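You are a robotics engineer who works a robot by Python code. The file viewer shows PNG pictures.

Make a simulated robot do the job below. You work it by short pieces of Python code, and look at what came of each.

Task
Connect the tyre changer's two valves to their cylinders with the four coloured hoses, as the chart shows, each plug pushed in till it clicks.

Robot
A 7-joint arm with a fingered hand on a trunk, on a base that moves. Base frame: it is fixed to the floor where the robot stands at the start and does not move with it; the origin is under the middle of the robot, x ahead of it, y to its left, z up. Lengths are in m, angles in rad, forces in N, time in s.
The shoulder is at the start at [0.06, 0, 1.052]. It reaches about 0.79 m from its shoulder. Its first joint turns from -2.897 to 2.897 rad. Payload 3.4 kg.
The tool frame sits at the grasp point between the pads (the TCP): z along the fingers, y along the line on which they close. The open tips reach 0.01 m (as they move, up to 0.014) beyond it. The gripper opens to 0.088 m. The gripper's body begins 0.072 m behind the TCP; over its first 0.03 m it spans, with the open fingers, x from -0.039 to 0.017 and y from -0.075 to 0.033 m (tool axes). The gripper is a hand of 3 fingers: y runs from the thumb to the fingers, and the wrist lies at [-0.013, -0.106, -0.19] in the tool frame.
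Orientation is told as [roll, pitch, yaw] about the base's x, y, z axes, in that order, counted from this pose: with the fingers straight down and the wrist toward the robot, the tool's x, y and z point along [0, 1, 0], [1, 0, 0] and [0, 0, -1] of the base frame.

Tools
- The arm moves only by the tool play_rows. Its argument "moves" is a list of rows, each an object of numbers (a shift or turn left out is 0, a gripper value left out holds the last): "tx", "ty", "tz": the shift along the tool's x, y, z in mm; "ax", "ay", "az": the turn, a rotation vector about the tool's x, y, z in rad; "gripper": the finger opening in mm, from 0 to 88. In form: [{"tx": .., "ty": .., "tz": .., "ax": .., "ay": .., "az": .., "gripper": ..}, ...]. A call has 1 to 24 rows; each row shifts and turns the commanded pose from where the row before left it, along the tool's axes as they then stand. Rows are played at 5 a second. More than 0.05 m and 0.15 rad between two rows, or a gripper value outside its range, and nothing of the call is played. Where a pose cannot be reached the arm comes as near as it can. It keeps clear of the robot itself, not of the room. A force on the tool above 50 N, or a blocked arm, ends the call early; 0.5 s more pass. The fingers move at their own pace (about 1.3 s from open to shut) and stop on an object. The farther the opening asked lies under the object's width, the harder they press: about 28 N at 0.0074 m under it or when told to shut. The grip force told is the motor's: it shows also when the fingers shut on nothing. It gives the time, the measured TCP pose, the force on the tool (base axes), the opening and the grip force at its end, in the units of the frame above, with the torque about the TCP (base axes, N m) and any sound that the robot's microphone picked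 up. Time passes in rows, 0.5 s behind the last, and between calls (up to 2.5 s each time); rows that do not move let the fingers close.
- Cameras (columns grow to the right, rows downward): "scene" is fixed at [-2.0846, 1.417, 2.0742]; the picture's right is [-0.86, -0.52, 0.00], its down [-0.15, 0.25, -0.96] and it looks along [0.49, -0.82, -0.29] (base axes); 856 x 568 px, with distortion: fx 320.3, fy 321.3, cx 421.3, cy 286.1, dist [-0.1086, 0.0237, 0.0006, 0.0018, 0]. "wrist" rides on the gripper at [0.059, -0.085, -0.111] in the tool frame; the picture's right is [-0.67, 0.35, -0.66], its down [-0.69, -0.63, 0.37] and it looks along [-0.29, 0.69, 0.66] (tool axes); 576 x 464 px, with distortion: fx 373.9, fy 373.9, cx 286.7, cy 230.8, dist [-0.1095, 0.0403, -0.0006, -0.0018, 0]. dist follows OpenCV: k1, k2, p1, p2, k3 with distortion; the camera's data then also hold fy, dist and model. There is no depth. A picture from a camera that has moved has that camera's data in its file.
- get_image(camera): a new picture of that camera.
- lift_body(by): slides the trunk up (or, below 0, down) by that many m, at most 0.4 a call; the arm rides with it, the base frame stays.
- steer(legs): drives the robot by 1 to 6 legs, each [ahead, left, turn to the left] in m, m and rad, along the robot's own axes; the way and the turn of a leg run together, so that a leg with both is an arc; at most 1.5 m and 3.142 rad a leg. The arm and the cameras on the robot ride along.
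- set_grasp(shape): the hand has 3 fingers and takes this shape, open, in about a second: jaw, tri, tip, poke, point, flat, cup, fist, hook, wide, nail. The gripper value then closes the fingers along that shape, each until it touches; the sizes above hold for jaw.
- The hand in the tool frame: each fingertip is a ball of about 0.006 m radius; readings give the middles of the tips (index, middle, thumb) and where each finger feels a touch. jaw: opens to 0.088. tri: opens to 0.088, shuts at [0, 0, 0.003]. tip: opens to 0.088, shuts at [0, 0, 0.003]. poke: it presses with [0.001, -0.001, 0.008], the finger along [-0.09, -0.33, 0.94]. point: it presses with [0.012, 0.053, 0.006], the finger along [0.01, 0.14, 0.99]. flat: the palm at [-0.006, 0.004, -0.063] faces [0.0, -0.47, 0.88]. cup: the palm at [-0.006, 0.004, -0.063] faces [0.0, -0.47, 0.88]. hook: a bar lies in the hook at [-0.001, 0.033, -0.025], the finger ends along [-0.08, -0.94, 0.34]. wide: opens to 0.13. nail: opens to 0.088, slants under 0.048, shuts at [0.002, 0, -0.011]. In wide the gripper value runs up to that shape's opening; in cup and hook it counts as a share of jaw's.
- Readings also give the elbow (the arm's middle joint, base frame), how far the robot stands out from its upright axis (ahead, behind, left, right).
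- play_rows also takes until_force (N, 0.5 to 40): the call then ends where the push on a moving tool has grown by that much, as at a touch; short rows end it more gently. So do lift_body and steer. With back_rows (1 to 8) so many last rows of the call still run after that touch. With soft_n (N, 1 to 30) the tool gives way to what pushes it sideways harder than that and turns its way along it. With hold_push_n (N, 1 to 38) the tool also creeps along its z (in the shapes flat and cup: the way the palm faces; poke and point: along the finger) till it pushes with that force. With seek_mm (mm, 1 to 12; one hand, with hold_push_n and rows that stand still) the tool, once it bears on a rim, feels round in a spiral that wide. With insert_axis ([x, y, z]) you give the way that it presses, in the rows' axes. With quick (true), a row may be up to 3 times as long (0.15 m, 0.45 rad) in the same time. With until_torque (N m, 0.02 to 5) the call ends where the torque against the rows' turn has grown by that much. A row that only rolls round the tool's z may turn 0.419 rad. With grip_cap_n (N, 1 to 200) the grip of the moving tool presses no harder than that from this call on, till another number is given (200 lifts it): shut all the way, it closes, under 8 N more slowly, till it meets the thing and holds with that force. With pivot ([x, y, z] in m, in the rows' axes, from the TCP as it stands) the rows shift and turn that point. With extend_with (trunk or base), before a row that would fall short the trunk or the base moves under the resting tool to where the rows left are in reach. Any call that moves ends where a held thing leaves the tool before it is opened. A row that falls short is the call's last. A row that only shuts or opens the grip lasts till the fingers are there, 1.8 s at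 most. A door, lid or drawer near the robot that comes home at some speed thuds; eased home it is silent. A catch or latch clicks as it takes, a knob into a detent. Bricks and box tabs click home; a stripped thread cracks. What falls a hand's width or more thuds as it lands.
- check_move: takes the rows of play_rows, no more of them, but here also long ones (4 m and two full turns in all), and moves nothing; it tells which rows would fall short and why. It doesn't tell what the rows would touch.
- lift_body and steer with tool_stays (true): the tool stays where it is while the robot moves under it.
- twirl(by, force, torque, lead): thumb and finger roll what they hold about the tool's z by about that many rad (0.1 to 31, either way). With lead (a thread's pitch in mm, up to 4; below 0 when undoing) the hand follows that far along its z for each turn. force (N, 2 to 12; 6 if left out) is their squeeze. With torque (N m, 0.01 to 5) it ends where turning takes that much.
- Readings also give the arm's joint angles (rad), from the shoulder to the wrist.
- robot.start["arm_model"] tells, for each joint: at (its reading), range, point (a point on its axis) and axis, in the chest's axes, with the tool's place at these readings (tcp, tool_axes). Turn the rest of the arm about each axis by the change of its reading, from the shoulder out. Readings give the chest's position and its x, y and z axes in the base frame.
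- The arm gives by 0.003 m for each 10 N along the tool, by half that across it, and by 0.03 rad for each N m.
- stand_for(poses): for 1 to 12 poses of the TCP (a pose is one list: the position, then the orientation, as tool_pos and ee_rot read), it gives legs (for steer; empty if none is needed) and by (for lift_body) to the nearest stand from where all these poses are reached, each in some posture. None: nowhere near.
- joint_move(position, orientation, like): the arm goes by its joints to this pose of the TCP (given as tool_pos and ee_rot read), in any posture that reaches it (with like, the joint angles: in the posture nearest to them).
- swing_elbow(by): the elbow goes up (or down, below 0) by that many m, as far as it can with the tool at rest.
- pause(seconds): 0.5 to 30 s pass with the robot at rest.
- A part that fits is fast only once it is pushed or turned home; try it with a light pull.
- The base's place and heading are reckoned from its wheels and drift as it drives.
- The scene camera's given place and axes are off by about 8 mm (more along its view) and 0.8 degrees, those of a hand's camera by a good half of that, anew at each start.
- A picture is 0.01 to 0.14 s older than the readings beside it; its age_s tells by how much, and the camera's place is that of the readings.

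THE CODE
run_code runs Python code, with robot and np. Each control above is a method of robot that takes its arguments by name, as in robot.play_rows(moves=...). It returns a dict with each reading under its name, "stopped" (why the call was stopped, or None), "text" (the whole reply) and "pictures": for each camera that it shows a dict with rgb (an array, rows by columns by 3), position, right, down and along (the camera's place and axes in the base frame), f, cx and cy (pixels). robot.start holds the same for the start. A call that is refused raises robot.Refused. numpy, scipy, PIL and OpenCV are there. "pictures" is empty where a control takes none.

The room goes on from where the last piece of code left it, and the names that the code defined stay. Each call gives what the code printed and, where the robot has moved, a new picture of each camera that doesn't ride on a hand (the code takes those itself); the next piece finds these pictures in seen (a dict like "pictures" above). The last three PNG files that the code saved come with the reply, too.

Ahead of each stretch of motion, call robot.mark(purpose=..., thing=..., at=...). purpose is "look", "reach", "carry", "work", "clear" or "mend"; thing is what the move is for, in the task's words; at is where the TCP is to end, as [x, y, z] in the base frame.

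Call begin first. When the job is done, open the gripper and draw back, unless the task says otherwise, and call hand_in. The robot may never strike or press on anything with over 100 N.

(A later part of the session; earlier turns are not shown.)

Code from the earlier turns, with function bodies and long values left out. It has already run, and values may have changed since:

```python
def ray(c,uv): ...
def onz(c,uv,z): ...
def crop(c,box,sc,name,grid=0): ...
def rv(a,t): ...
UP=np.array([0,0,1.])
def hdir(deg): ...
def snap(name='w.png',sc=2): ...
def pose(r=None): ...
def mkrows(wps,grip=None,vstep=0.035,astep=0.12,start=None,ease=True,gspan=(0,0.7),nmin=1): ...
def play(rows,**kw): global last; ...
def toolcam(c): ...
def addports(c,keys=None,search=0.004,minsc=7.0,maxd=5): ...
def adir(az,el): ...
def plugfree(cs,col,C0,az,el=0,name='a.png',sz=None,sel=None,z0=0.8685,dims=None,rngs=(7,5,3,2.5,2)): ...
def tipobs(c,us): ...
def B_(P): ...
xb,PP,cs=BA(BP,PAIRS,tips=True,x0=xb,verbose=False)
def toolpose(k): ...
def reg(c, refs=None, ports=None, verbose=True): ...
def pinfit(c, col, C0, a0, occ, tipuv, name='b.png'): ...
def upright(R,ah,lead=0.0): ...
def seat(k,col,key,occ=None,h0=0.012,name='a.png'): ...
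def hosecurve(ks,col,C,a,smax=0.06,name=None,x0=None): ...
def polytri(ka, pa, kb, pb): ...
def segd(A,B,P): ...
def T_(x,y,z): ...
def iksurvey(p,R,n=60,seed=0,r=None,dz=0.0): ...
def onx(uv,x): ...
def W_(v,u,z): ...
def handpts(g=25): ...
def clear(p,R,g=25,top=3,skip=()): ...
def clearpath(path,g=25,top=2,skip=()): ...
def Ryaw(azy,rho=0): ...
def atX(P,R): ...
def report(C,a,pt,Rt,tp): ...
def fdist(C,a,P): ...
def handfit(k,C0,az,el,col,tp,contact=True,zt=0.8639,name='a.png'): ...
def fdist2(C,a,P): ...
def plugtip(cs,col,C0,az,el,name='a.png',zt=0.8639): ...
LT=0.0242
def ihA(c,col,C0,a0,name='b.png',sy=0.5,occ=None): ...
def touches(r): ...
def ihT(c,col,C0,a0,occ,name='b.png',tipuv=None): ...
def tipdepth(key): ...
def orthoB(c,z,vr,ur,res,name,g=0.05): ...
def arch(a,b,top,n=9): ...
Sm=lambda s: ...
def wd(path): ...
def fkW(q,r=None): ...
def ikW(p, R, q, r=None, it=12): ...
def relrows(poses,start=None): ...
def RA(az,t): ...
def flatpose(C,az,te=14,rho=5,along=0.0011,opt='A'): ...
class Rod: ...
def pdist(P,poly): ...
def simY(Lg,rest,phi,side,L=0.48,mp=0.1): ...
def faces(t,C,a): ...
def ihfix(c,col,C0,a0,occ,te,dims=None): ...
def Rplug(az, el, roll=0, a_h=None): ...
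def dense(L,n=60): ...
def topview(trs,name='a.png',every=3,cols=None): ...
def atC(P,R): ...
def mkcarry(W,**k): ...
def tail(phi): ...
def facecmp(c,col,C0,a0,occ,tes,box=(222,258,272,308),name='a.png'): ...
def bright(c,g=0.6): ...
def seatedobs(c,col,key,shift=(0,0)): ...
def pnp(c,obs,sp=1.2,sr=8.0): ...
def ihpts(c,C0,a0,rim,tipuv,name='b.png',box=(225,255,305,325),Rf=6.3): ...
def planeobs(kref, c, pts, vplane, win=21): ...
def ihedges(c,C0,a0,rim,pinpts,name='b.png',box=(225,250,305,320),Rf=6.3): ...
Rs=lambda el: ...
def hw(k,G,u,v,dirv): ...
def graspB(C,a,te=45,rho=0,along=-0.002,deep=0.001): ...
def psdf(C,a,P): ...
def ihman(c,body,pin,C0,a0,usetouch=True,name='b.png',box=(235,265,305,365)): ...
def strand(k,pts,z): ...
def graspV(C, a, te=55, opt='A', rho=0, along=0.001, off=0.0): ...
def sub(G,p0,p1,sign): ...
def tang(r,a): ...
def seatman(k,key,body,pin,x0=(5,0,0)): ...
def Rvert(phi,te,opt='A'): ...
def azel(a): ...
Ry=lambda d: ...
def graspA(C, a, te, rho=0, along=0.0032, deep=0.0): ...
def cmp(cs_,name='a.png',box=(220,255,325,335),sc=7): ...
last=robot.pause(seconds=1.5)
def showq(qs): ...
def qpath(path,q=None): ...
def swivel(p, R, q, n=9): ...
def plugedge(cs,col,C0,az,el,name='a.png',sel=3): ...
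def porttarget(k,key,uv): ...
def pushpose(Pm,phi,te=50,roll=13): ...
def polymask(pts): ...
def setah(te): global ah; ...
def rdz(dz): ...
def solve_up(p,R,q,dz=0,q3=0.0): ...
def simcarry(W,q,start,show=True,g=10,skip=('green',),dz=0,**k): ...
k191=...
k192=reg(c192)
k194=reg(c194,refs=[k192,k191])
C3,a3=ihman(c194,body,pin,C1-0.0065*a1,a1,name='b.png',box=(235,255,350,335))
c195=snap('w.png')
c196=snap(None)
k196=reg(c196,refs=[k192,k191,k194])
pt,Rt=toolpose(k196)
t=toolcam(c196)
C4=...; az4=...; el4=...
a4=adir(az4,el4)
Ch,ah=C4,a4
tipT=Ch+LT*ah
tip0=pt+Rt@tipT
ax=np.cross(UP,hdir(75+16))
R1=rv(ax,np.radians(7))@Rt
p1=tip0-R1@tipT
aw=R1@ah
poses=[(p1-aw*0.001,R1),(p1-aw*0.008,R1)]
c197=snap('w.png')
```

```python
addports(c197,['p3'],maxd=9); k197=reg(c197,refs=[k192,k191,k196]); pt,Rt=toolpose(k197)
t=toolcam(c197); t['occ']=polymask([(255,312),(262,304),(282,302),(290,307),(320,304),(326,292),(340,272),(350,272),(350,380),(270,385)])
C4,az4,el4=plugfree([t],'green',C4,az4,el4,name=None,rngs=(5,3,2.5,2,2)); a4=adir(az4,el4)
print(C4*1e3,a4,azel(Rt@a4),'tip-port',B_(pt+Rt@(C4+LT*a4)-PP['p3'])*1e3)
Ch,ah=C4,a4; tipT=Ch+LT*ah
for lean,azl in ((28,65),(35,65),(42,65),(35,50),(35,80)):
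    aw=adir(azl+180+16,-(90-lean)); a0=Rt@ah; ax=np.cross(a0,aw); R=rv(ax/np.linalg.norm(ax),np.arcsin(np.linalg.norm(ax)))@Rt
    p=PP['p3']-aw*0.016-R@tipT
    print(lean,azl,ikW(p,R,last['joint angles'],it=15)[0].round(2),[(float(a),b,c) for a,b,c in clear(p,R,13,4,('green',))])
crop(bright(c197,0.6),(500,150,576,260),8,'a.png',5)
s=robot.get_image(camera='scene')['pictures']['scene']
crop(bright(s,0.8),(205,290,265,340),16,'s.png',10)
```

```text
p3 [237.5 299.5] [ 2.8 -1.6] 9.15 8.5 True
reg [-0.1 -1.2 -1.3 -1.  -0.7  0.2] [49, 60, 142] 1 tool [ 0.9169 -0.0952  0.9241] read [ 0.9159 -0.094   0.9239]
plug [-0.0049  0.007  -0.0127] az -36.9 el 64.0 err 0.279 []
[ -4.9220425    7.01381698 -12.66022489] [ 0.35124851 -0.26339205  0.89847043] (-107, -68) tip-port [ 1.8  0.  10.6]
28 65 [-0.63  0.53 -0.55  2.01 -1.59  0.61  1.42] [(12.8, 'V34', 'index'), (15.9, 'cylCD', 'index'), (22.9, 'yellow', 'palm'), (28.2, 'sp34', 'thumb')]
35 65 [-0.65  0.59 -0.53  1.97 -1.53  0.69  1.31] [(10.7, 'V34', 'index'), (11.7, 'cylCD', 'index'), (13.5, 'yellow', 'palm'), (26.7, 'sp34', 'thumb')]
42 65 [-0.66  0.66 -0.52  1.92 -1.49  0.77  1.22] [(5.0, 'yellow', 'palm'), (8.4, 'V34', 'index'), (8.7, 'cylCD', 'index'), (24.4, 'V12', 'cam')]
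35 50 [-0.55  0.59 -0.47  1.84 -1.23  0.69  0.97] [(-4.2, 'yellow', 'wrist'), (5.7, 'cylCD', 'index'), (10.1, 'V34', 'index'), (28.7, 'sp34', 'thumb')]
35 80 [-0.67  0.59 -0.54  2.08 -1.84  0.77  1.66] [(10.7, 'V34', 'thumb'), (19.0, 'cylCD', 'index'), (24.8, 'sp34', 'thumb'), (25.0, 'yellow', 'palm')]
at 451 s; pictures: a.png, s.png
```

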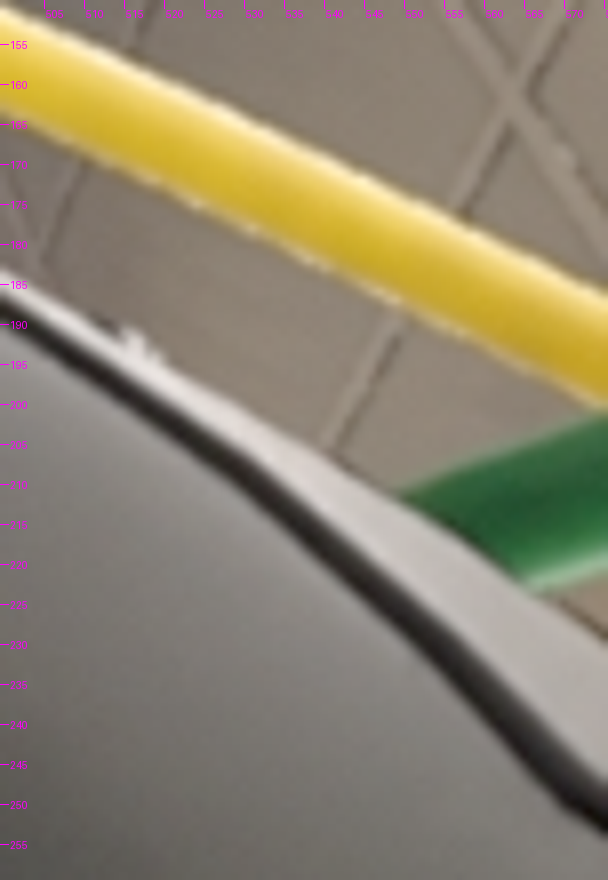

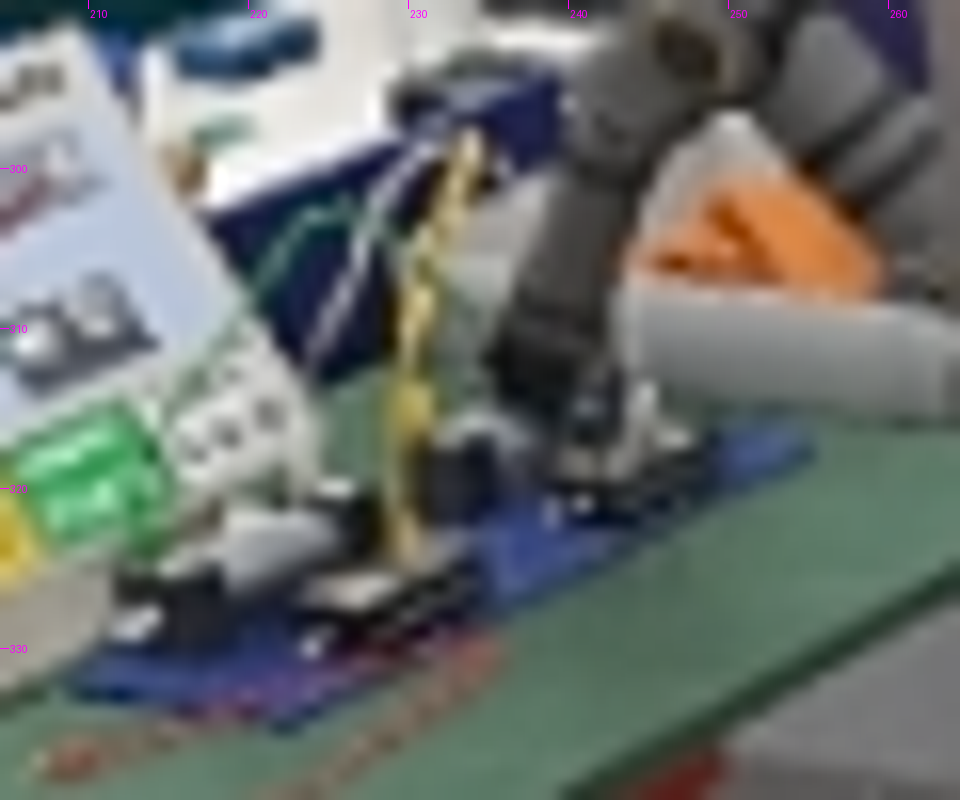

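```python
def Rlean(yaw,lean,azl,Ru):
    ax=np.cross(UP,hdir(azl+16)); return rv(ax,np.radians(lean))@rv(UP,np.radians(yaw))@Ru
def tippath(wps,tipT,start,vstep=0.03,astep=0.11):
    p0,R0=start
    mkrows([(w[0],w[1]) for w in wps],start=(p0+R0@tipT,R0),vstep=vstep,astep=astep)
    path=[(p-R@tipT,R) for p,R in mkrows.path]; return relrows(path,start=start),path
def simpath(path,q=None,g=10,skip=('green',),show=True,dz=0):
    q=np.array(last['joint angles'] if q is None else q); r=rdz(dz)
    for p,R in path:
        qn,e,er,P=ikW(p,R,q,r=r,it=15)
        if show: print(B_(p),qn.round(2),round(e*1e3,1),round(er,2),'dq',np.abs(qn-q).max().round(2),[(float(a),b,c) for a,b,c in clear(p,R,g,2,skip)])
        q=qn
    return q
Ru=upright(Rt,ah); print('phi',azel(-Ru[:,2]))
wps=[(W_(0.822,-0.328,0.922),Rlean(5,20,68,Ru)),(W_(0.792,-0.295,0.897),Rlean(25,20,60,Ru)),(W_(0.788,-0.276,0.871),Rlean(50,18,50,Ru)),(W_(0.788,-0.275,0.867),Rlean(80,16,45,Ru))]
rows,path=tippath(wps,tipT,(pt,Rt)); qe=simpath(path)
print(clear(*path[-1],34,4,('green',)))
# the later grasp
for az,el in ((225,-50),(225,-60),(210,-55),(240,-45)):
    a_=adir(az+16,el); p_,R_=graspA(W_(0.795,-0.272,0.863)-a_*LT,a_,30,0,0.0032,-0.0002)
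    mkrows([(p_,R_)],start=path[-1]); print(az,el,simpath(mkrows.path,qe,show=False).round(2),[(float(a),b,c) for a,b,c in clear(p_,R_,24,3,('green',))])
```

```text
phi (116, 64)
[ 0.8425 -0.3378  0.9274] [-0.61  0.41 -0.55  2.16 -1.86  0.56  1.7 ] 0.0 0.0 dq 0.06 [(12.7, 'V34', 'thumb'), (28.6, 'sp34', 'index')]
[ 0.8227 -0.3267  0.9309] [-0.63  0.31 -0.55  2.25 -1.88  0.55  1.67] 0.0 0.0 dq 0.1 [(16.7, 'V34', 'index'), (28.8, 'sp34', 'index')]
[ 0.8096 -0.3162  0.9287] [-0.64  0.24 -0.56  2.31 -1.96  0.5   1.66] 0.0 0.0 dq 0.08 [(16.1, 'V34', 'index'), (30.5, 'sp34', 'index')]
[ 0.7995 -0.3062  0.9211] [-0.62  0.19 -0.55  2.37 -2.07  0.43  1.69] 0.0 0.0 dq 0.12 [(17.6, 'V34', 'middle'), (30.6, 'sp34', 'index')]
[ 0.7929 -0.2977  0.9119] [-0.59  0.18 -0.54  2.4  -2.23  0.36  1.76] 0.0 0.0 dq 0.16 [(18.0, 'V34', 'middle'), (32.5, 'sp34', 'index')]
[ 0.7901 -0.2915  0.9046] [-0.53  0.17 -0.51  2.41 -2.45  0.29  1.9 ] 0.0 0.0 dq 0.23 [(22.6, 'V34', 'middle'), (27.3, 'plate', 'index')]
[ 0.7887 -0.2861  0.8974] [-0.37  0.16 -0.39  2.41 -2.81  0.23  2.16] 0.0 0.0 dq 0.36 [(21.5, 'plate', 'index'), (24.8, 'V12', 'indexP')]
[ 0.7878 -0.2812  0.8903] [ 0.4   0.17  0.35  2.4  -2.86  0.2   2.11] 1.5 0.06 dq 0.77 [(16.5, 'plate', 'index'), (17.7, 'table', 'index')]
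[ 0.7875 -0.2775  0.8844] [ 0.94  0.28  0.86  2.38 -2.86  0.16  1.88] 0.0 0.0 dq 0.54 [(11.8, 'table', 'index'), (13.4, 'plate', 'index')]
[ 0.7875 -0.2759  0.881 ] [ 1.12  0.37  1.01  2.34 -2.86  0.08  1.73] 0.0 0.0 dq 0.18 [(8.4, 'table', 'index'), (9.9, 'plate', 'middle')]
[ 0.7877 -0.2758  0.8796] [ 1.22  0.46  1.07  2.3  -2.86 -0.01  1.59] 0.0 0.0 dq 0.14 [(7.2, 'table', 'index'), (8.3, 'plate', 'middle')]
[ 0.788  -0.2758  0.8785] [ 1.26  0.52  1.09  2.26 -2.86 -0.12  1.48] 0.0 0.0 dq 0.12 [(6.3, 'table', 'index'), (7.1, 'plate', 'middle')]
[ 0.7882 -0.2759  0.8776] [ 1.27  0.57  1.08  2.2  -2.86 -0.23  1.38] 0.0 0.0 dq 0.11 [(5.6, 'table', 'index'), (6.1, 'plate', 'middle')]
[ 0.7885 -0.276   0.877 ] [ 1.26  0.62  1.05  2.14 -2.86 -0.35  1.29] 0.0 0.0 dq 0.12 [(5.3, 'table', 'index'), (5.5, 'plate', 'middle')]
[ 0.7888 -0.2761  0.8767] [ 1.23  0.65  1.01  2.08 -2.86 -0.45  1.23] 0.0 0.0 dq 0.1 [(5.2, 'table', 'index'), (5.3, 'plate', 'middle')]
[ 0.7889 -0.2762  0.8767] [ 1.22  0.66  0.99  2.05 -2.86 -0.5   1.2 ] 0.0 0.0 dq 0.05 [(5.3, 'plate', 'middle'), (5.3, 'table', 'index')]
[(np.float64(3.4), 'plate', 'middle'), (np.float64(5.5), 'table', 'index'), (np.float64(12.6), 'V12', 'middle'), (np.float64(36.5), 'V34', 'thumb')]
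225 -50 [ 0.59  0.81  0.46  1.44 -2.86 -1.36  0.36] [(-24.2, 'white', 'wrist'), (6.2, 'plate', 'thumb'), (10.7, 'table', 'index')]
225 -60 [ 0.79  0.83  0.62  1.54 -2.86 -1.28  0.23] [(0.3, 'white', 'wrist'), (8.6, 'plate', 'thumb'), (12.5, 'table', 'index')]
210 -55 [ 0.88  0.78  0.71  1.65 -2.86 -1.1   0.47] [(7.5, 'plate', 'thumb'), (11.7, 'table', 'index'), (15.7, 'V34', 'thenar')]
240 -45 [ 0.32  0.86  0.2   1.27 -2.86 -1.57  0.21] [(-26.7, 'white', 'wrist'), (-0.7, 'yellow', 'wrist'), (4.8, 'plate', 'thumb')]
at 451 s; pictures: none, as the robot has not moved
```

```python
T0=W_(0.788,-0.275,0.868)
for dz in (0,-0.05):
  for lean,azl in ((18,50),(25,45),(30,45),(25,20),(30,30)):
    out=[]
    for yaw in (0,25,50,75,95):
        R=Rlean(yaw,lean,azl,Ru); p=T0-R@tipT
        q,c=solve_up(p,R,np.array([0.2,0.3,0,2.2,-1.8,0.5 if yaw<40 else -0.5,1.0]),dz)
        out.append('(%.2f %.2f q4 %.2f)'%(q[5]*np.cos(q[4]),q[5]*np.sin(q[4]),q[3]))
    cl=min((clear(T0-Rlean(y,lean,azl,Ru)@tipT,Rlean(y,lean,azl,Ru),10,1,('green','table','plate'))[0] for y in (0,25,50,75,95)))
    print(dz,lean,azl,' '.join(out),cl)
```

```text
0 18 50 (-0.12 -0.77 q4 2.27) (-0.27 -0.27 q4 2.40) (-0.09 0.24 q4 2.34) (0.29 0.59 q4 2.12) (0.65 0.74 q4 1.86) (np.float64(8.4), 'V12', 'indexP')
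0 25 45 (0.02 -0.80 q4 2.19) (-0.10 -0.34 q4 2.31) (0.06 0.14 q4 2.26) (0.42 0.48 q4 2.04) (0.76 0.66 q4 1.79) (np.float64(1.8), 'V12', 'indexP')
0 30 45 (0.09 -0.85 q4 2.13) (-0.01 -0.40 q4 2.26) (0.15 0.06 q4 2.21) (0.50 0.40 q4 1.99) (0.83 0.58 q4 1.74) (np.float64(-2.8), 'V12', 'indexP')
0 25 20 (0.18 -0.63 q4 2.13) (0.08 -0.18 q4 2.23) (0.22 0.28 q4 2.15) (0.54 0.63 q4 1.93) (0.85 0.82 q4 1.66) (np.float64(9.1), 'V12', 'indexP')
0 30 30 (0.22 -0.73 q4 2.08) (0.13 -0.29 q4 2.19) (0.28 0.16 q4 2.12) (0.60 0.50 q4 1.90) (0.91 0.70 q4 1.64) (np.float64(1.6), 'V12', 'indexP')
-0.05 18 50 (0.01 -0.76 q4 2.27) (-0.09 -0.27 q4 2.39) (0.08 0.24 q4 2.32) (0.43 0.60 q4 2.09) (0.76 0.77 q4 1.84) (np.float64(8.4), 'V12', 'indexP')
-0.05 25 45 (0.14 -0.81 q4 2.19) (0.07 -0.34 q4 2.30) (0.23 0.14 q4 2.23) (0.56 0.50 q4 2.01) (0.87 0.68 q4 1.76) (np.float64(1.8), 'V12', 'indexP')
-0.05 30 45 (0.19 -0.86 q4 2.13) (0.15 -0.40 q4 2.24) (0.32 0.06 q4 2.17) (0.63 0.42 q4 1.96) (0.95 0.61 q4 1.71) (np.float64(-2.8), 'V12', 'indexP')
-0.05 25 20 (0.31 -0.64 q4 2.11) (0.25 -0.18 q4 2.20) (0.38 0.29 q4 2.12) (0.66 0.65 q4 1.90) (0.94 0.85 q4 1.65) (np.float64(9.1), 'V12', 'indexP')
-0.05 30 30 (0.33 -0.74 q4 2.07) (0.29 -0.30 q4 2.16) (0.44 0.16 q4 2.09) (0.72 0.52 q4 1.87) (1.01 0.73 q4 1.62) (np.float64(1.6), 'V12', 'indexP')
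at 451 s; pictures: none, as the robot has not moved
```

```python
wps=[(W_(0.822,-0.33,0.922),Rlean(4,22,64,Ru)),(W_(0.791,-0.30,0.899),Rlean(22,23,50,Ru)),(W_(0.786,-0.283,0.872),Rlean(48,24,40,Ru)),(W_(0.787,-0.281,0.8665),Rlean(80,23,38,Ru))]
rows,path=tippath(wps,tipT,(pt,Rt)); qe=simpath(path)
print(clear(*path[-1],34,4,('green',)))
print(robot.check_move(moves=rows)['text'])
for az,el,ro in ((225,-50,0),(225,-50,-20),(225,-50,20),(210,-55,0)):
    a_=adir(az+16,el); p_,R_=graspA(W_(0.797,-0.275,0.863)-a_*LT,a_,30,ro,0.0032,-0.0002)
    mkrows([(p_,R_)],start=path[-1]); print(az,el,ro,simpath(mkrows.path,qe,show=False).round(2),[(float(a),b,c) for a,b,c in clear(p_,R_,24,3,('green',))])
```

```text
[ 0.842  -0.3381  0.9275] [-0.61  0.42 -0.55  2.15 -1.83  0.56  1.67] 0.0 0.0 dq 0.06 [(12.9, 'V34', 'thumb'), (28.6, 'sp34', 'index')]
[ 0.822  -0.3277  0.931 ] [-0.64  0.33 -0.55  2.22 -1.78  0.55  1.57] 0.0 0.0 dq 0.1 [(16.3, 'V34', 'index'), (28.6, 'sp34', 'index')]
[ 0.8083 -0.3176  0.9282] [-0.64  0.25 -0.56  2.28 -1.8   0.49  1.5 ] 0.0 0.0 dq 0.07 [(14.4, 'V34', 'index'), (30.3, 'sp34', 'index')]
[ 0.7979 -0.308   0.9203] [-0.64  0.21 -0.56  2.32 -1.84  0.41  1.46] 0.0 0.0 dq 0.08 [(16.0, 'V34', 'middle'), (29.9, 'sp34', 'index')]
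[ 0.7916 -0.3002  0.9115] [-0.62  0.19 -0.56  2.34 -1.88  0.32  1.43] 0.0 0.0 dq 0.09 [(15.9, 'V34', 'middle'), (31.0, 'sp34', 'index')]
[ 0.7892 -0.295   0.9046] [-0.59  0.18 -0.56  2.34 -1.97  0.21  1.43] 0.0 0.0 dq 0.11 [(19.5, 'V34', 'middle'), (26.9, 'plate', 'index')]
[ 0.7877 -0.2904  0.8973] [-0.46  0.18 -0.47  2.34 -2.21  0.11  1.58] 0.0 0.0 dq 0.24 [(21.3, 'plate', 'index'), (23.8, 'table', 'index')]
[ 0.7867 -0.2865  0.8904] [-0.06  0.18 -0.12  2.32 -2.49  0.05  1.75] 0.0 0.0 dq 0.39 [(16.8, 'plate', 'index'), (16.8, 'table', 'index')]
[ 0.7864 -0.2837  0.8848] [ 0.4   0.21  0.32  2.3  -2.65 -0.02  1.77] 0.0 0.0 dq 0.46 [(11.2, 'table', 'index'), (13.0, 'plate', 'middle')]
[ 0.7867 -0.2824  0.8816] [ 0.67  0.26  0.56  2.26 -2.69 -0.1   1.69] 0.0 0.0 dq 0.27 [(8.1, 'table', 'index'), (9.4, 'plate', 'middle')]
[ 0.7871 -0.2821  0.88  ] [ 0.85  0.32  0.7   2.22 -2.69 -0.18  1.56] 0.0 0.0 dq 0.17 [(6.6, 'table', 'index'), (7.4, 'plate', 'middle')]
[ 0.7875 -0.2818  0.8785] [ 0.93  0.38  0.76  2.17 -2.7  -0.28  1.47] 0.0 0.0 dq 0.09 [(5.4, 'table', 'index'), (5.8, 'plate', 'middle')]
[ 0.7879 -0.2816  0.8773] [ 0.97  0.44  0.78  2.12 -2.73 -0.38  1.39] 0.0 0.0 dq 0.1 [(4.6, 'plate', 'middle'), (4.6, 'table', 'index')]
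[ 0.7884 -0.2815  0.8765] [ 0.98  0.49  0.78  2.05 -2.77 -0.48  1.34] 0.0 0.0 dq 0.11 [(3.8, 'plate', 'middle'), (4.1, 'table', 'index')]
[ 0.7888 -0.2816  0.8761] [ 0.99  0.54  0.77  1.99 -2.8  -0.58  1.3 ] 0.0 0.0 dq 0.09 [(3.5, 'plate', 'middle'), (4.0, 'table', 'index')]
[ 0.789  -0.2817  0.876 ] [ 0.98  0.57  0.77  1.96 -2.82 -0.63  1.28] 0.0 0.0 dq 0.05 [(3.4, 'plate', 'middle'), (4.1, 'table', 'index')]
[(np.float64(0.1), 'plate', 'middle'), (np.float64(3.3), 'table', 'index'), (np.float64(15.5), 'V12', 'middle'), (np.float64(33.8), 'V34', 'thumb')]
every row is in reach
fingertips at the last pose, as now bent (base frame): [[0.833, -0.041, 0.872], [0.846, -0.041, 0.874], [0.836, -0.063, 0.875]]
225 -50 0 [ 0.59  0.82  0.45  1.43 -2.86 -1.37  0.35] [(-26.5, 'white', 'wrist'), (6.2, 'plate', 'thumb'), (10.7, 'table', 'index')]
225 -50 -20 [ 0.72  0.6   0.58  1.77 -2.86 -0.93  0.5 ] [(6.0, 'plate', 'middle'), (6.6, 'table', 'index'), (15.9, 'V12', 'middle')]
225 -50 20 [ 0.43  1.1   0.34  0.97 -2.86 -1.83  0.24] [(-17.6, 'white', 'cam'), (-10.3, 'w4plug', 'cam'), (2.3, 'plate', 'thumb')]
210 -55 0 [ 0.87  0.79  0.7   1.63 -2.86 -1.11  0.47] [(7.5, 'plate', 'thumb'), (11.7, 'table', 'index'), (12.7, 'V34', 'thenar')]
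at 451 s; pictures: scene
```

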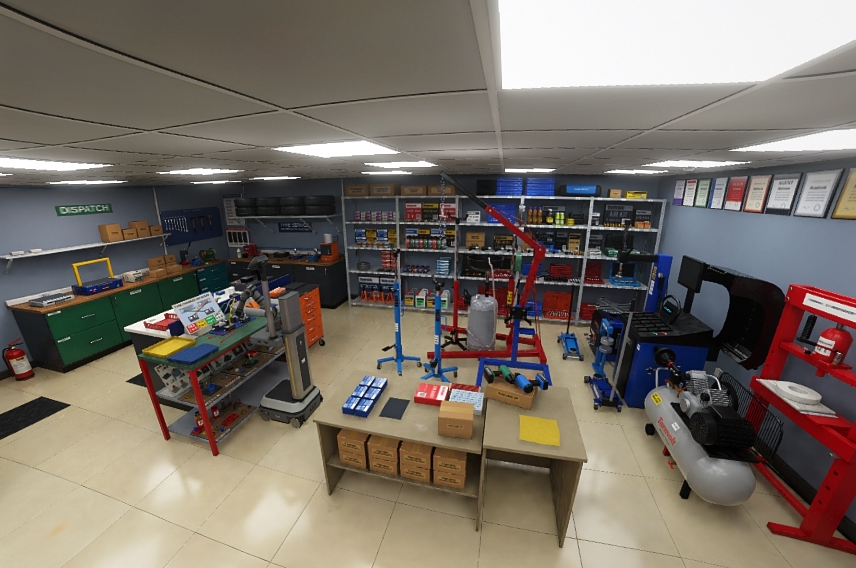

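```python
for dz in (-0.03,-0.05,-0.08):
    r=rdz(dz); q=np.array(last['joint angles']); Q=[]
    for i,(p,R) in enumerate(path):
        q=ikW(p,R,q,r=(r if i>=4 else None),it=15)[0]; Q.append(q)
    Q=np.array(Q); print(dz); print(Q[[4,5,6,7,8,9,10,12,15]].round(2))
```

```text
-0.03
[[-0.65  0.08 -0.58  2.33 -1.59  0.34  1.08]
 [-0.62  0.08 -0.6   2.33 -1.5   0.23  0.91]
 [-0.56  0.08 -0.58  2.32 -1.25  0.12  0.59]
 [ 0.02  0.09 -0.03  2.31 -0.55  0.08 -0.21]
 [ 0.63  0.13  0.55  2.28  0.01  0.12 -0.89]
 [ 0.9   0.19  0.8   2.24  0.19  0.19 -1.18]
 [ 1.05  0.27  0.92  2.2   0.25  0.27 -1.36]
 [ 1.16  0.41  0.99  2.1   0.23  0.44 -1.55]
 [ 1.15  0.58  0.98  1.95  0.15  0.68 -1.69]]
-0.05
[[-0.66  0.02 -0.58  2.31 -1.42  0.38  0.88]
 [-0.63  0.01 -0.6   2.31 -1.27  0.28  0.66]
 [-0.6   0.02 -0.61  2.31 -0.94  0.18  0.26]
 [-0.46  0.04 -0.51  2.29 -0.2   0.14 -0.56]
 [-0.26  0.06 -0.36  2.26  0.42  0.2  -1.25]
 [-0.16  0.09 -0.3   2.22  0.66  0.31 -1.57]
 [-0.09  0.12 -0.28  2.19  0.79  0.43 -1.78]
 [-0.01  0.21 -0.28  2.09  0.87  0.67 -2.01]
 [ 0.07  0.33 -0.28  1.93  0.86  0.94 -2.16]]
-0.08
[[-0.67 -0.07 -0.58  2.27 -1.23  0.44  0.64]
 [-0.67 -0.07 -0.62  2.27 -1.05  0.36  0.4 ]
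 [-0.7  -0.07 -0.69  2.27 -0.77  0.29  0.05]
 [-0.8  -0.06 -0.84  2.26 -0.35  0.26 -0.44]
 [-0.93 -0.02 -1.02  2.23  0.14  0.3  -0.99]
 [-0.95  0.04 -1.1   2.19  0.54  0.4  -1.43]
 [-0.86  0.1  -1.08  2.15  0.76  0.54 -1.71]
 [-0.68  0.24 -1.01  2.05  0.96  0.83 -2.01]
 [-0.49  0.4  -0.93  1.9   1.03  1.15 -2.21]]
at 451 s; pictures: none, as the robot has not moved
```

```python
wps=[(W_(0.822,-0.33,0.922),Rlean(4,22,64,Ru)),(W_(0.791,-0.30,0.899),Rlean(22,23,50,Ru)),(W_(0.785,-0.283,0.873),Rlean(48,24,40,Ru)),(W_(0.785,-0.280,0.867),Rlean(80,23,38,Ru))]
rows,path=tippath(wps,tipT,(pt,Rt)); rows[0]['gripper']=8
robot.mark(purpose='mend',thing='green hose plug',at=list(map(float,path[-1][0])))
play(rows[:9],grip_cap_n=4)
print(B_(pose()[0]),B_(path[8][0]))
c198=snap('w.png')
```

```text
stopped None
time_s 453.2
tool_pos [0.8337, -0.0561, 0.8865]
ee_rot [-0.426, 0.136, 0.883]
contact_force [0.0, -0.6, 0.2]
moment [-0.01, 0.01, 0.01]
finger_gap 0.0091
grasp_force 0.0
fingertips [[0.0052, 0.0103, 0.0034], [-0.0093, 0.0101, 0.0031], [0.0003, -0.0115, 0.0019]]
joint angles [0.4, 0.201, 0.318, 2.297, -2.512, -0.023, 1.634]
elbow [0.5235, -0.1301, 1.3035]
   joints allow a turn about the tool's z of: [4.189, -5.411]
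   robot x, y, heading: [0.3829, -0.1507, 0.276]
   chest position: [0.3791, -0.1469, 1.0548]
[ 0.7859 -0.2837  0.8865] [ 0.7856 -0.2838  0.8858]
at 453 s; pictures: scene, w.png
```

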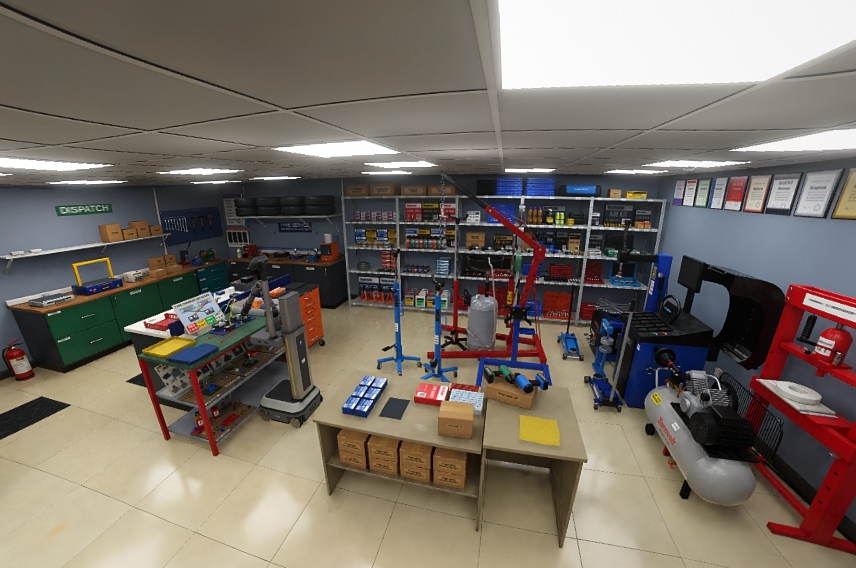

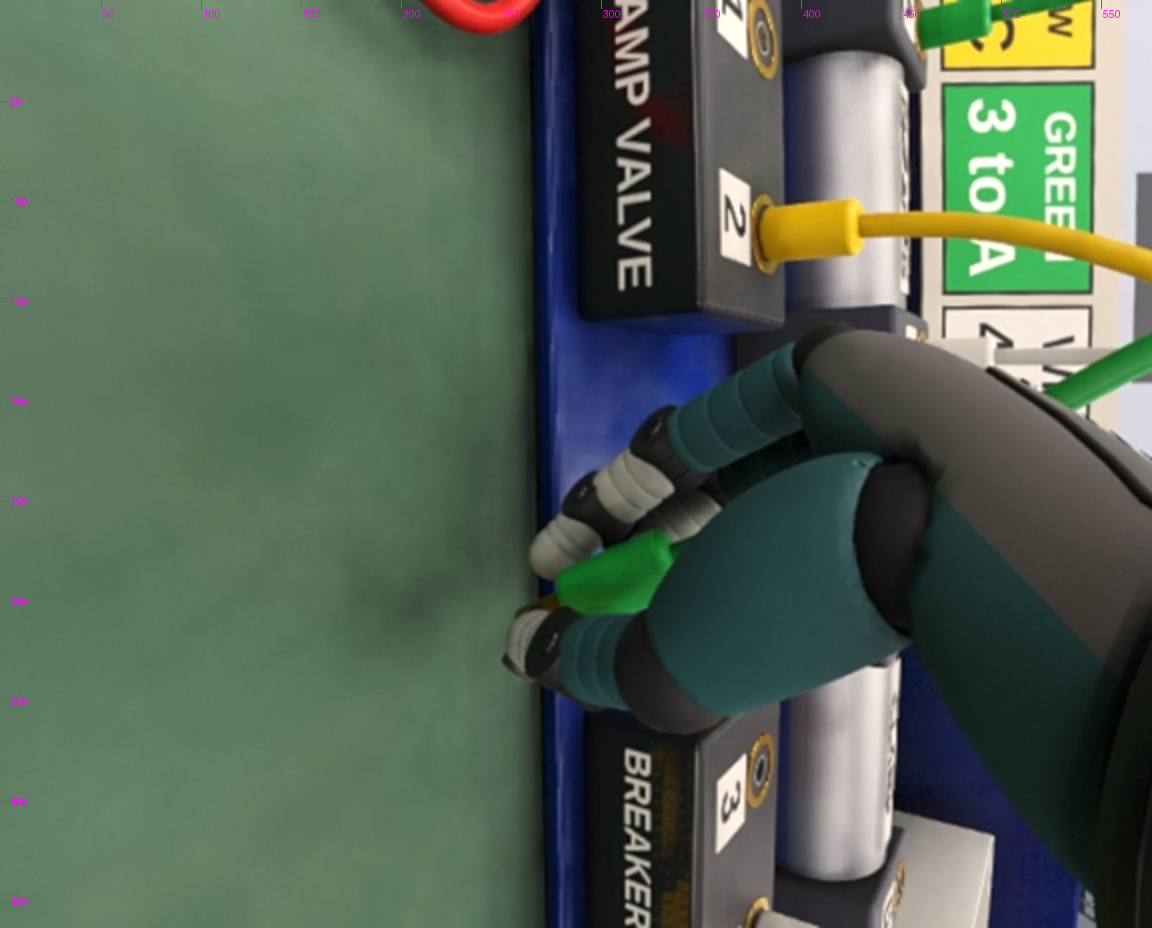

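```python
play(rows[9:],until_force=5)
print(B_(pose()[0]),B_(path[-1][0]))
c199=snap('w.png'); addports(c199,maxd=9); k199=reg(c199); pt,Rt=toolpose(k199)
```

```text
stopped None
time_s 455.9
tool_pos [0.8339, -0.05, 0.8776]
ee_rot [-0.153, 0.068, 1.506]
contact_force [-0.5, 0.6, 0.2]
moment [-0.04, 0.01, -0.04]
finger_gap 0.0092
grasp_force 0.0
fingertips [[0.0052, 0.0103, 0.0034], [-0.0093, 0.0101, 0.0031], [0.0003, -0.0115, 0.0019]]
joint angles [0.749, 0.473, 0.497, 1.969, -2.555, -0.679, 1.096]
elbow [0.5761, -0.1816, 1.2715]
   joints allow a turn about the tool's z of: [0.698, -4.712]
   robot x, y, heading: [0.3829, -0.1507, 0.276]
   chest position: [0.3793, -0.147, 1.0546]
[ 0.7878 -0.2779  0.8776] [ 0.787  -0.2807  0.8765]
p1 [418.5 142.7] [-0.7 -2.2] 8.68 8.4 True
A [494.2 167.7] [ -3.5 -10.7] 0.0 8.7 False
reg [ 0.9 -1.2  0.3 -0.4  2.3 -1. ] [18, 130, 101, 78] 1 tool [ 0.8353 -0.051   0.8773] read [ 0.8339 -0.05    0.8776]
at 456 s; pictures: scene, w.png
```

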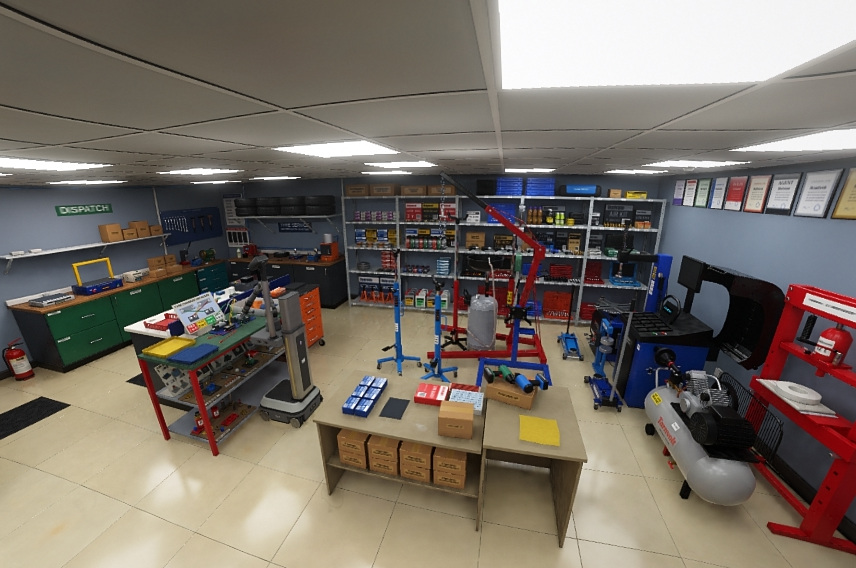

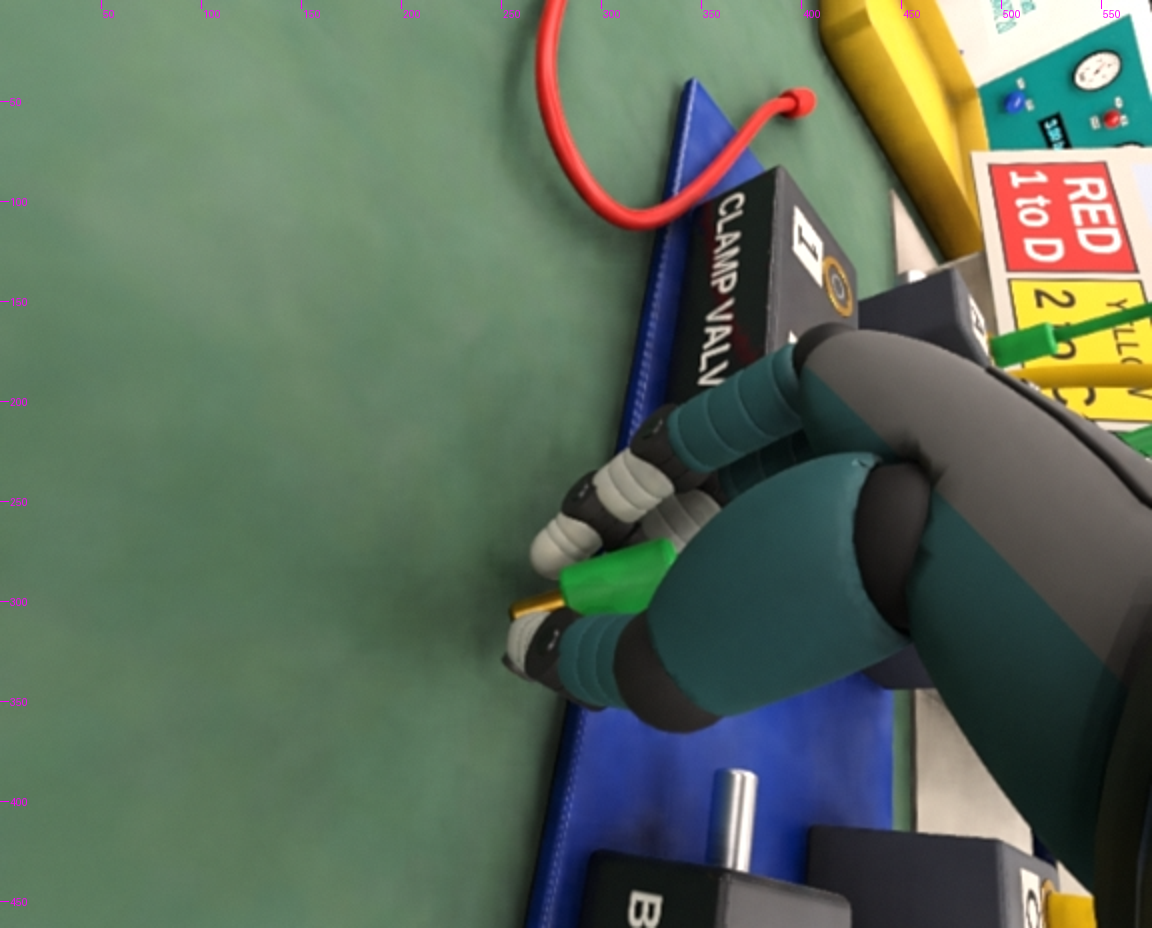

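```python
t=toolcam(c199); t['occ']=polymask([(252,312),(262,306),(282,304),(290,307),(320,305),(326,292),(340,272),(350,272),(350,380),(270,385)])
best=None
for a0 in ([0.45,-0.4,0.8],[0.55,-0.25,0.8],[0.3,-0.45,0.84]):
    a0=np.array(a0)/np.linalg.norm(a0)
    o=t['position']; C0=o+ray(t,np.array([308.,290.]))*0.148
    C4,az4,el4=plugfree([t],'green',C0,np.degrees(np.arctan2(a0[1],a0[0])),np.degrees(np.arcsin(a0[2])),name='a.png',rngs=(6,4,3,2.5,2,2)); a4=adir(az4,el4)
    print(C4*1e3,a4,azel(Rt@a4),'tip',B_(pt+Rt@(C4+LT*a4)))
report(C4,a4,np.zeros(3),np.eye(3),last['fingertips'])
s=robot.get_image(camera='scene')['pictures']['scene']
crop(bright(s,0.8),(205,290,265,340),16,'s.png',10)
```

```text
plug [-0.0189  0.0265  0.0084] az -47.2 el 61.1 err 0.321 []
[-18.93339975  26.46650881   8.35376808] [ 0.3284592  -0.3543682   0.87552141] (-134, -63) tip [ 0.8087 -0.2695  0.8487]
plug [-0.0197  0.0276  0.0094] az -47.3 el 61.1 err 0.355 []
[-19.65876241  27.6091193    9.42440269] [ 0.32730679 -0.35480785  0.87577489] (-134, -63) tip [ 0.8099 -0.2688  0.8476]
plug [-0.0167  0.0237  0.0107] az -50.0 el 60.2 err 0.306 []
[-16.72437576  23.69951627  10.7120598 ] [ 0.31892062 -0.38073763  0.86794498] (-132, -61) tip [ 0.806  -0.2723  0.8464]
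 tool C [-16.7  23.7  10.7] a [ 0.319 -0.381  0.868] t_eff 69.8
   index along 5.7 dist 26.1 deep -21.4
   middle along 0.9 dist 17.2 deep -8.9
   thumb along 11.2 dist 38.5 deep -17.6
at 456 s; pictures: a.png, s.png
```

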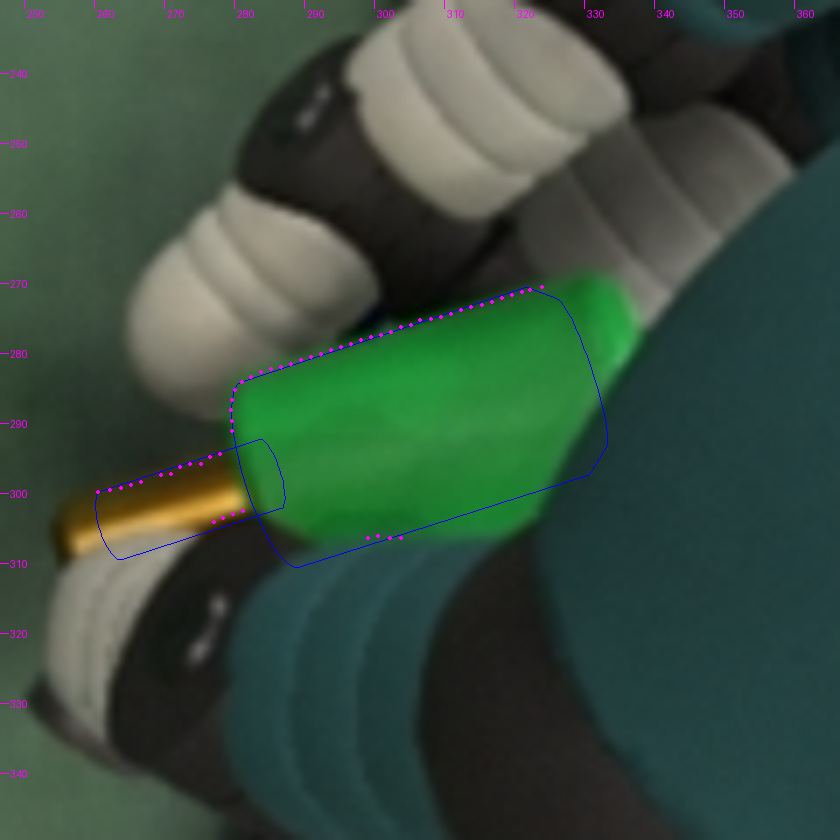

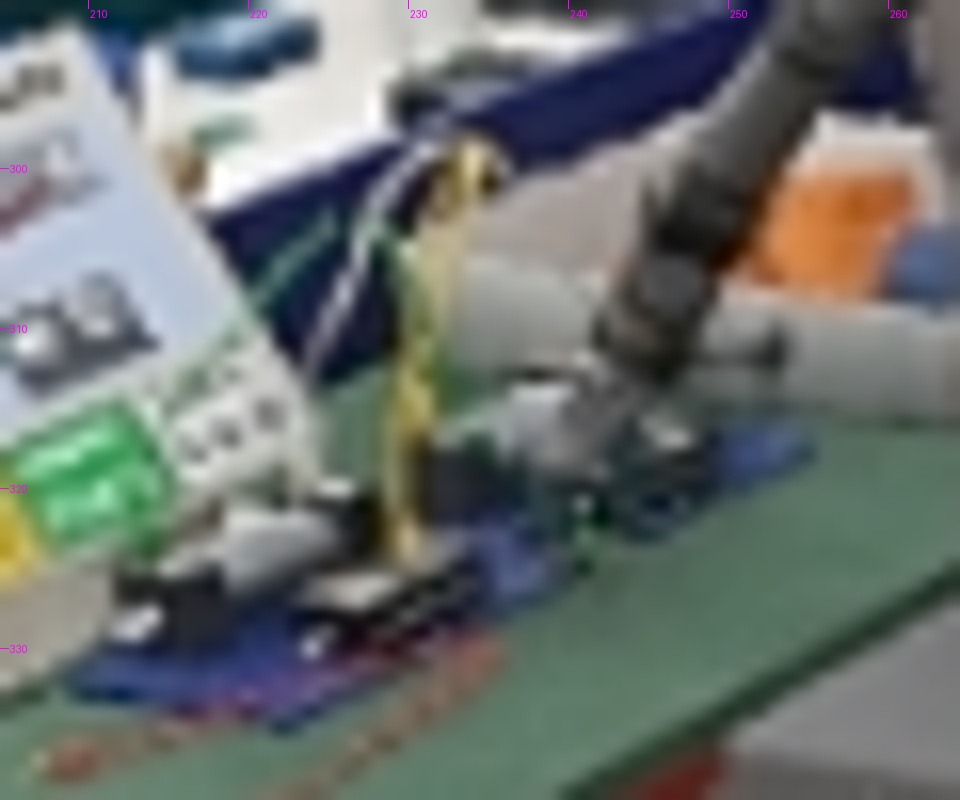

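```python
print(clear(pt,Rt,28,3,('green',)))
robot.mark(purpose='clear',thing='green hose plug',at=list(map(float,pt)))
play([dict(gripper=28),{},{}],grip_cap_n=14)
c200=snap('w.png')
cmp([c199,c200],box=(230,240,360,345),sc=6)
```

```text
[(np.float64(2.0), 'plate', 'middle'), (np.float64(4.8), 'table', 'index'), (np.float64(14.6), 'V12', 'middle')]
stopped None
time_s 457.0
tool_pos [0.8339, -0.0501, 0.8777]
ee_rot [-0.153, 0.068, 1.506]
contact_force [-0.8, 0.4, 0.5]
moment [0.0, -0.02, 0.05]
finger_gap 0.0283
grasp_force 0.1
fingertips [[0.0054, 0.021, 0.0036], [-0.0088, 0.0205, 0.0025], [-0.0001, -0.021, 0.002]]
joint angles [0.749, 0.473, 0.497, 1.969, -2.555, -0.679, 1.096]
elbow [0.5761, -0.1816, 1.2715]
   mean force: [-0.2, 0.04, -0.07]
   joints allow a turn about the tool's z of: [0.698, -4.712]
   robot x, y, heading: [0.3829, -0.1507, 0.276]
   chest position: [0.3793, -0.1471, 1.0546]
at 457 s; pictures: scene, w.png, a.png
```

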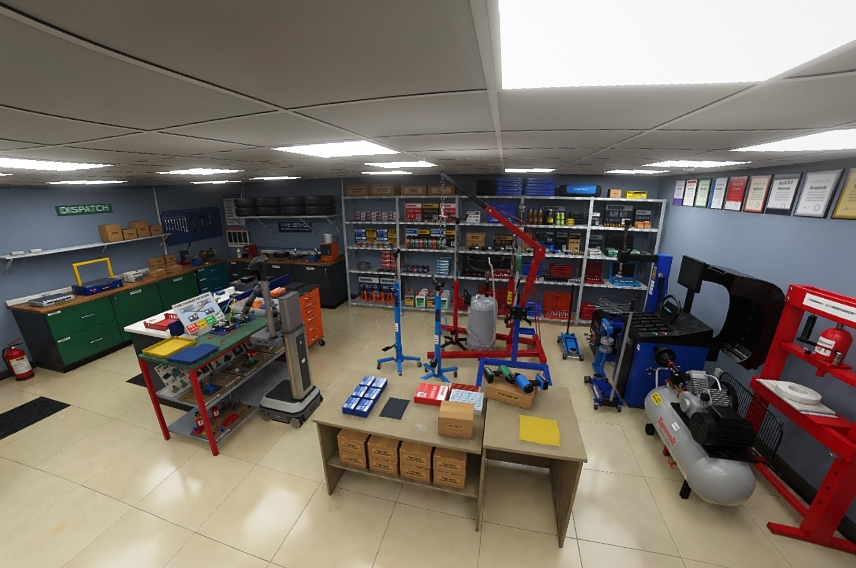

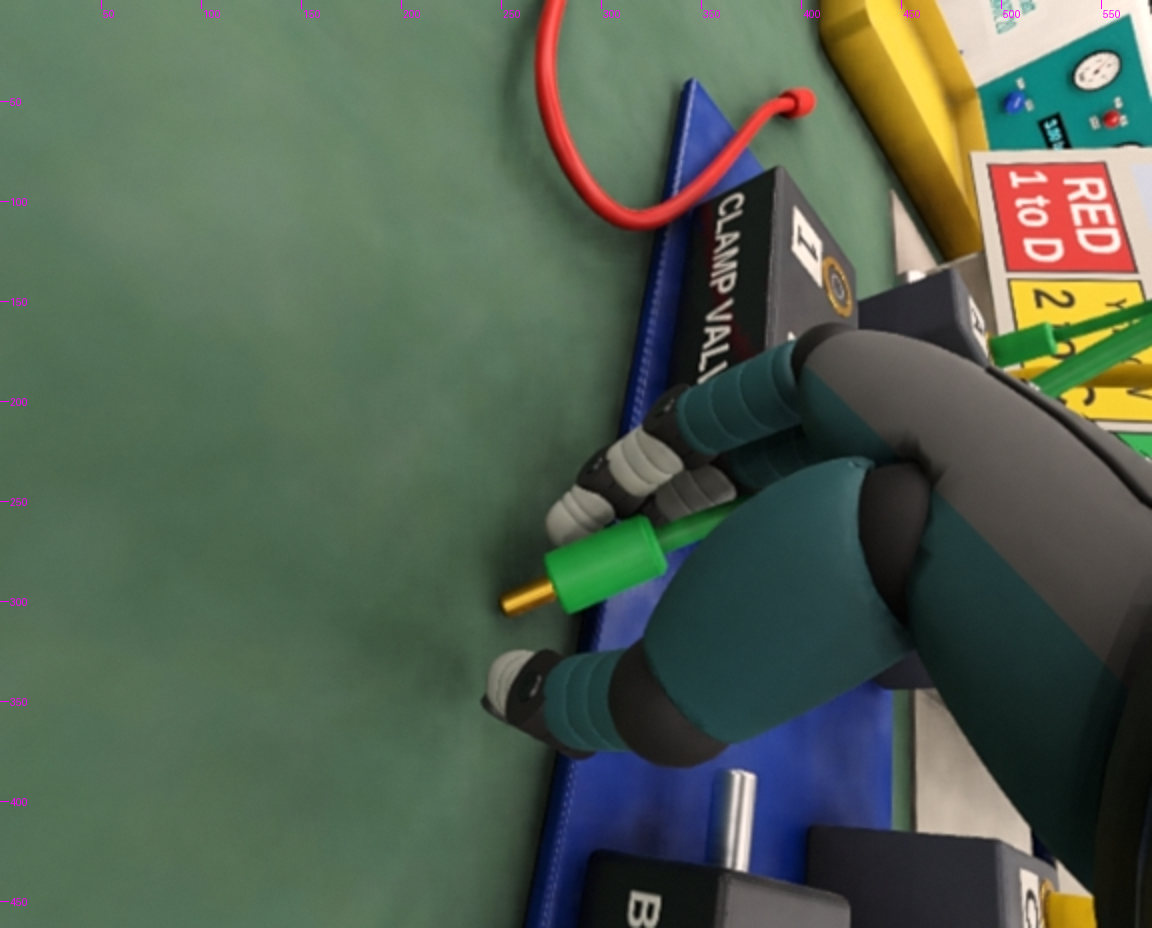

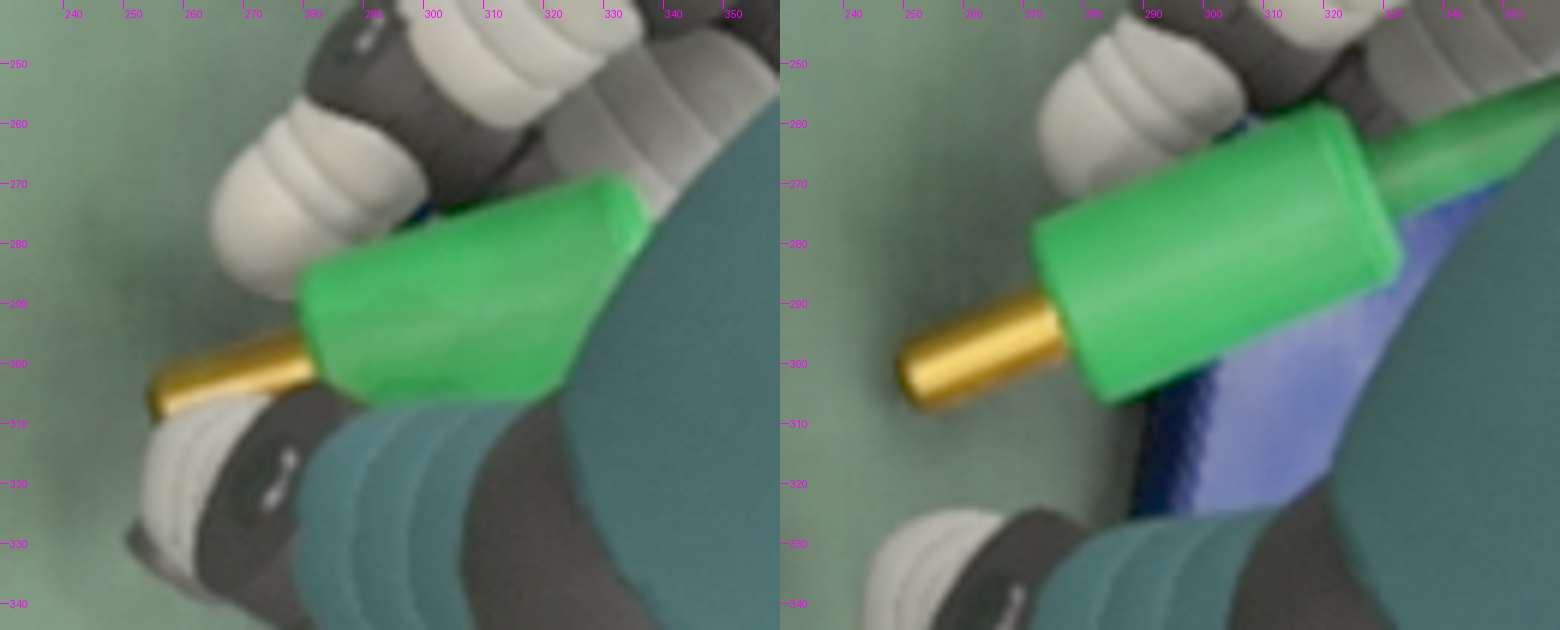

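```python
k200=dict(k199); k200['rgb']=c200['rgb']; k200['r']=c200['r']; k200.pop('occ',None)
tip=onz(k200,np.array([252.,302.5]),0.863); print(B_(tip))
for az,el in ((225,-55),(215,-45),(235,-60)):
    r_=plugtip(k200,'green',tip-LT*adir(az+16,el),az+16,el,name='a.png',zt=0.863)
Cg,azg,elg=r_; ag=adir(azg,elg)
report(Cg,ag,pt,Rt,last['fingertips'])
r_=plugfree([k200],'green',Cg,azg,elg,name=None); print(B_(r_[0]),B_(r_[0]+LT*adir(*r_[1:])))
```

```text
[ 0.7859 -0.2804  0.863 ]
plug [ 0.8383 -0.0394  0.8822] [ 0.795  -0.2689  0.8822] az 248.9 el -53.7 err 0.17
plug [ 0.8384 -0.0393  0.8821] [ 0.7951 -0.2689  0.8821] az 248.6 el -53.1 err 0.185
plug [ 0.8383 -0.0394  0.8822] [ 0.795  -0.2689  0.8822] az 248.9 el -53.7 err 0.185
 tool C [-3.1 11.5 -5.3] a [ 0.303 -0.508  0.806] t_eff 69.4
   index along 4.9 dist 14.8 deep -4.2
   middle along -0.1 dist 13.2 deep 7.0
   thumb along 23.3 dist 24.0 deep -0.2
plug [ 0.8386 -0.0391  0.8818] az 249.5 el -54.6 err 0.157 []
[ 0.7954 -0.2687  0.8818] [ 0.787  -0.28    0.8621]
at 457 s; pictures: a.png
```

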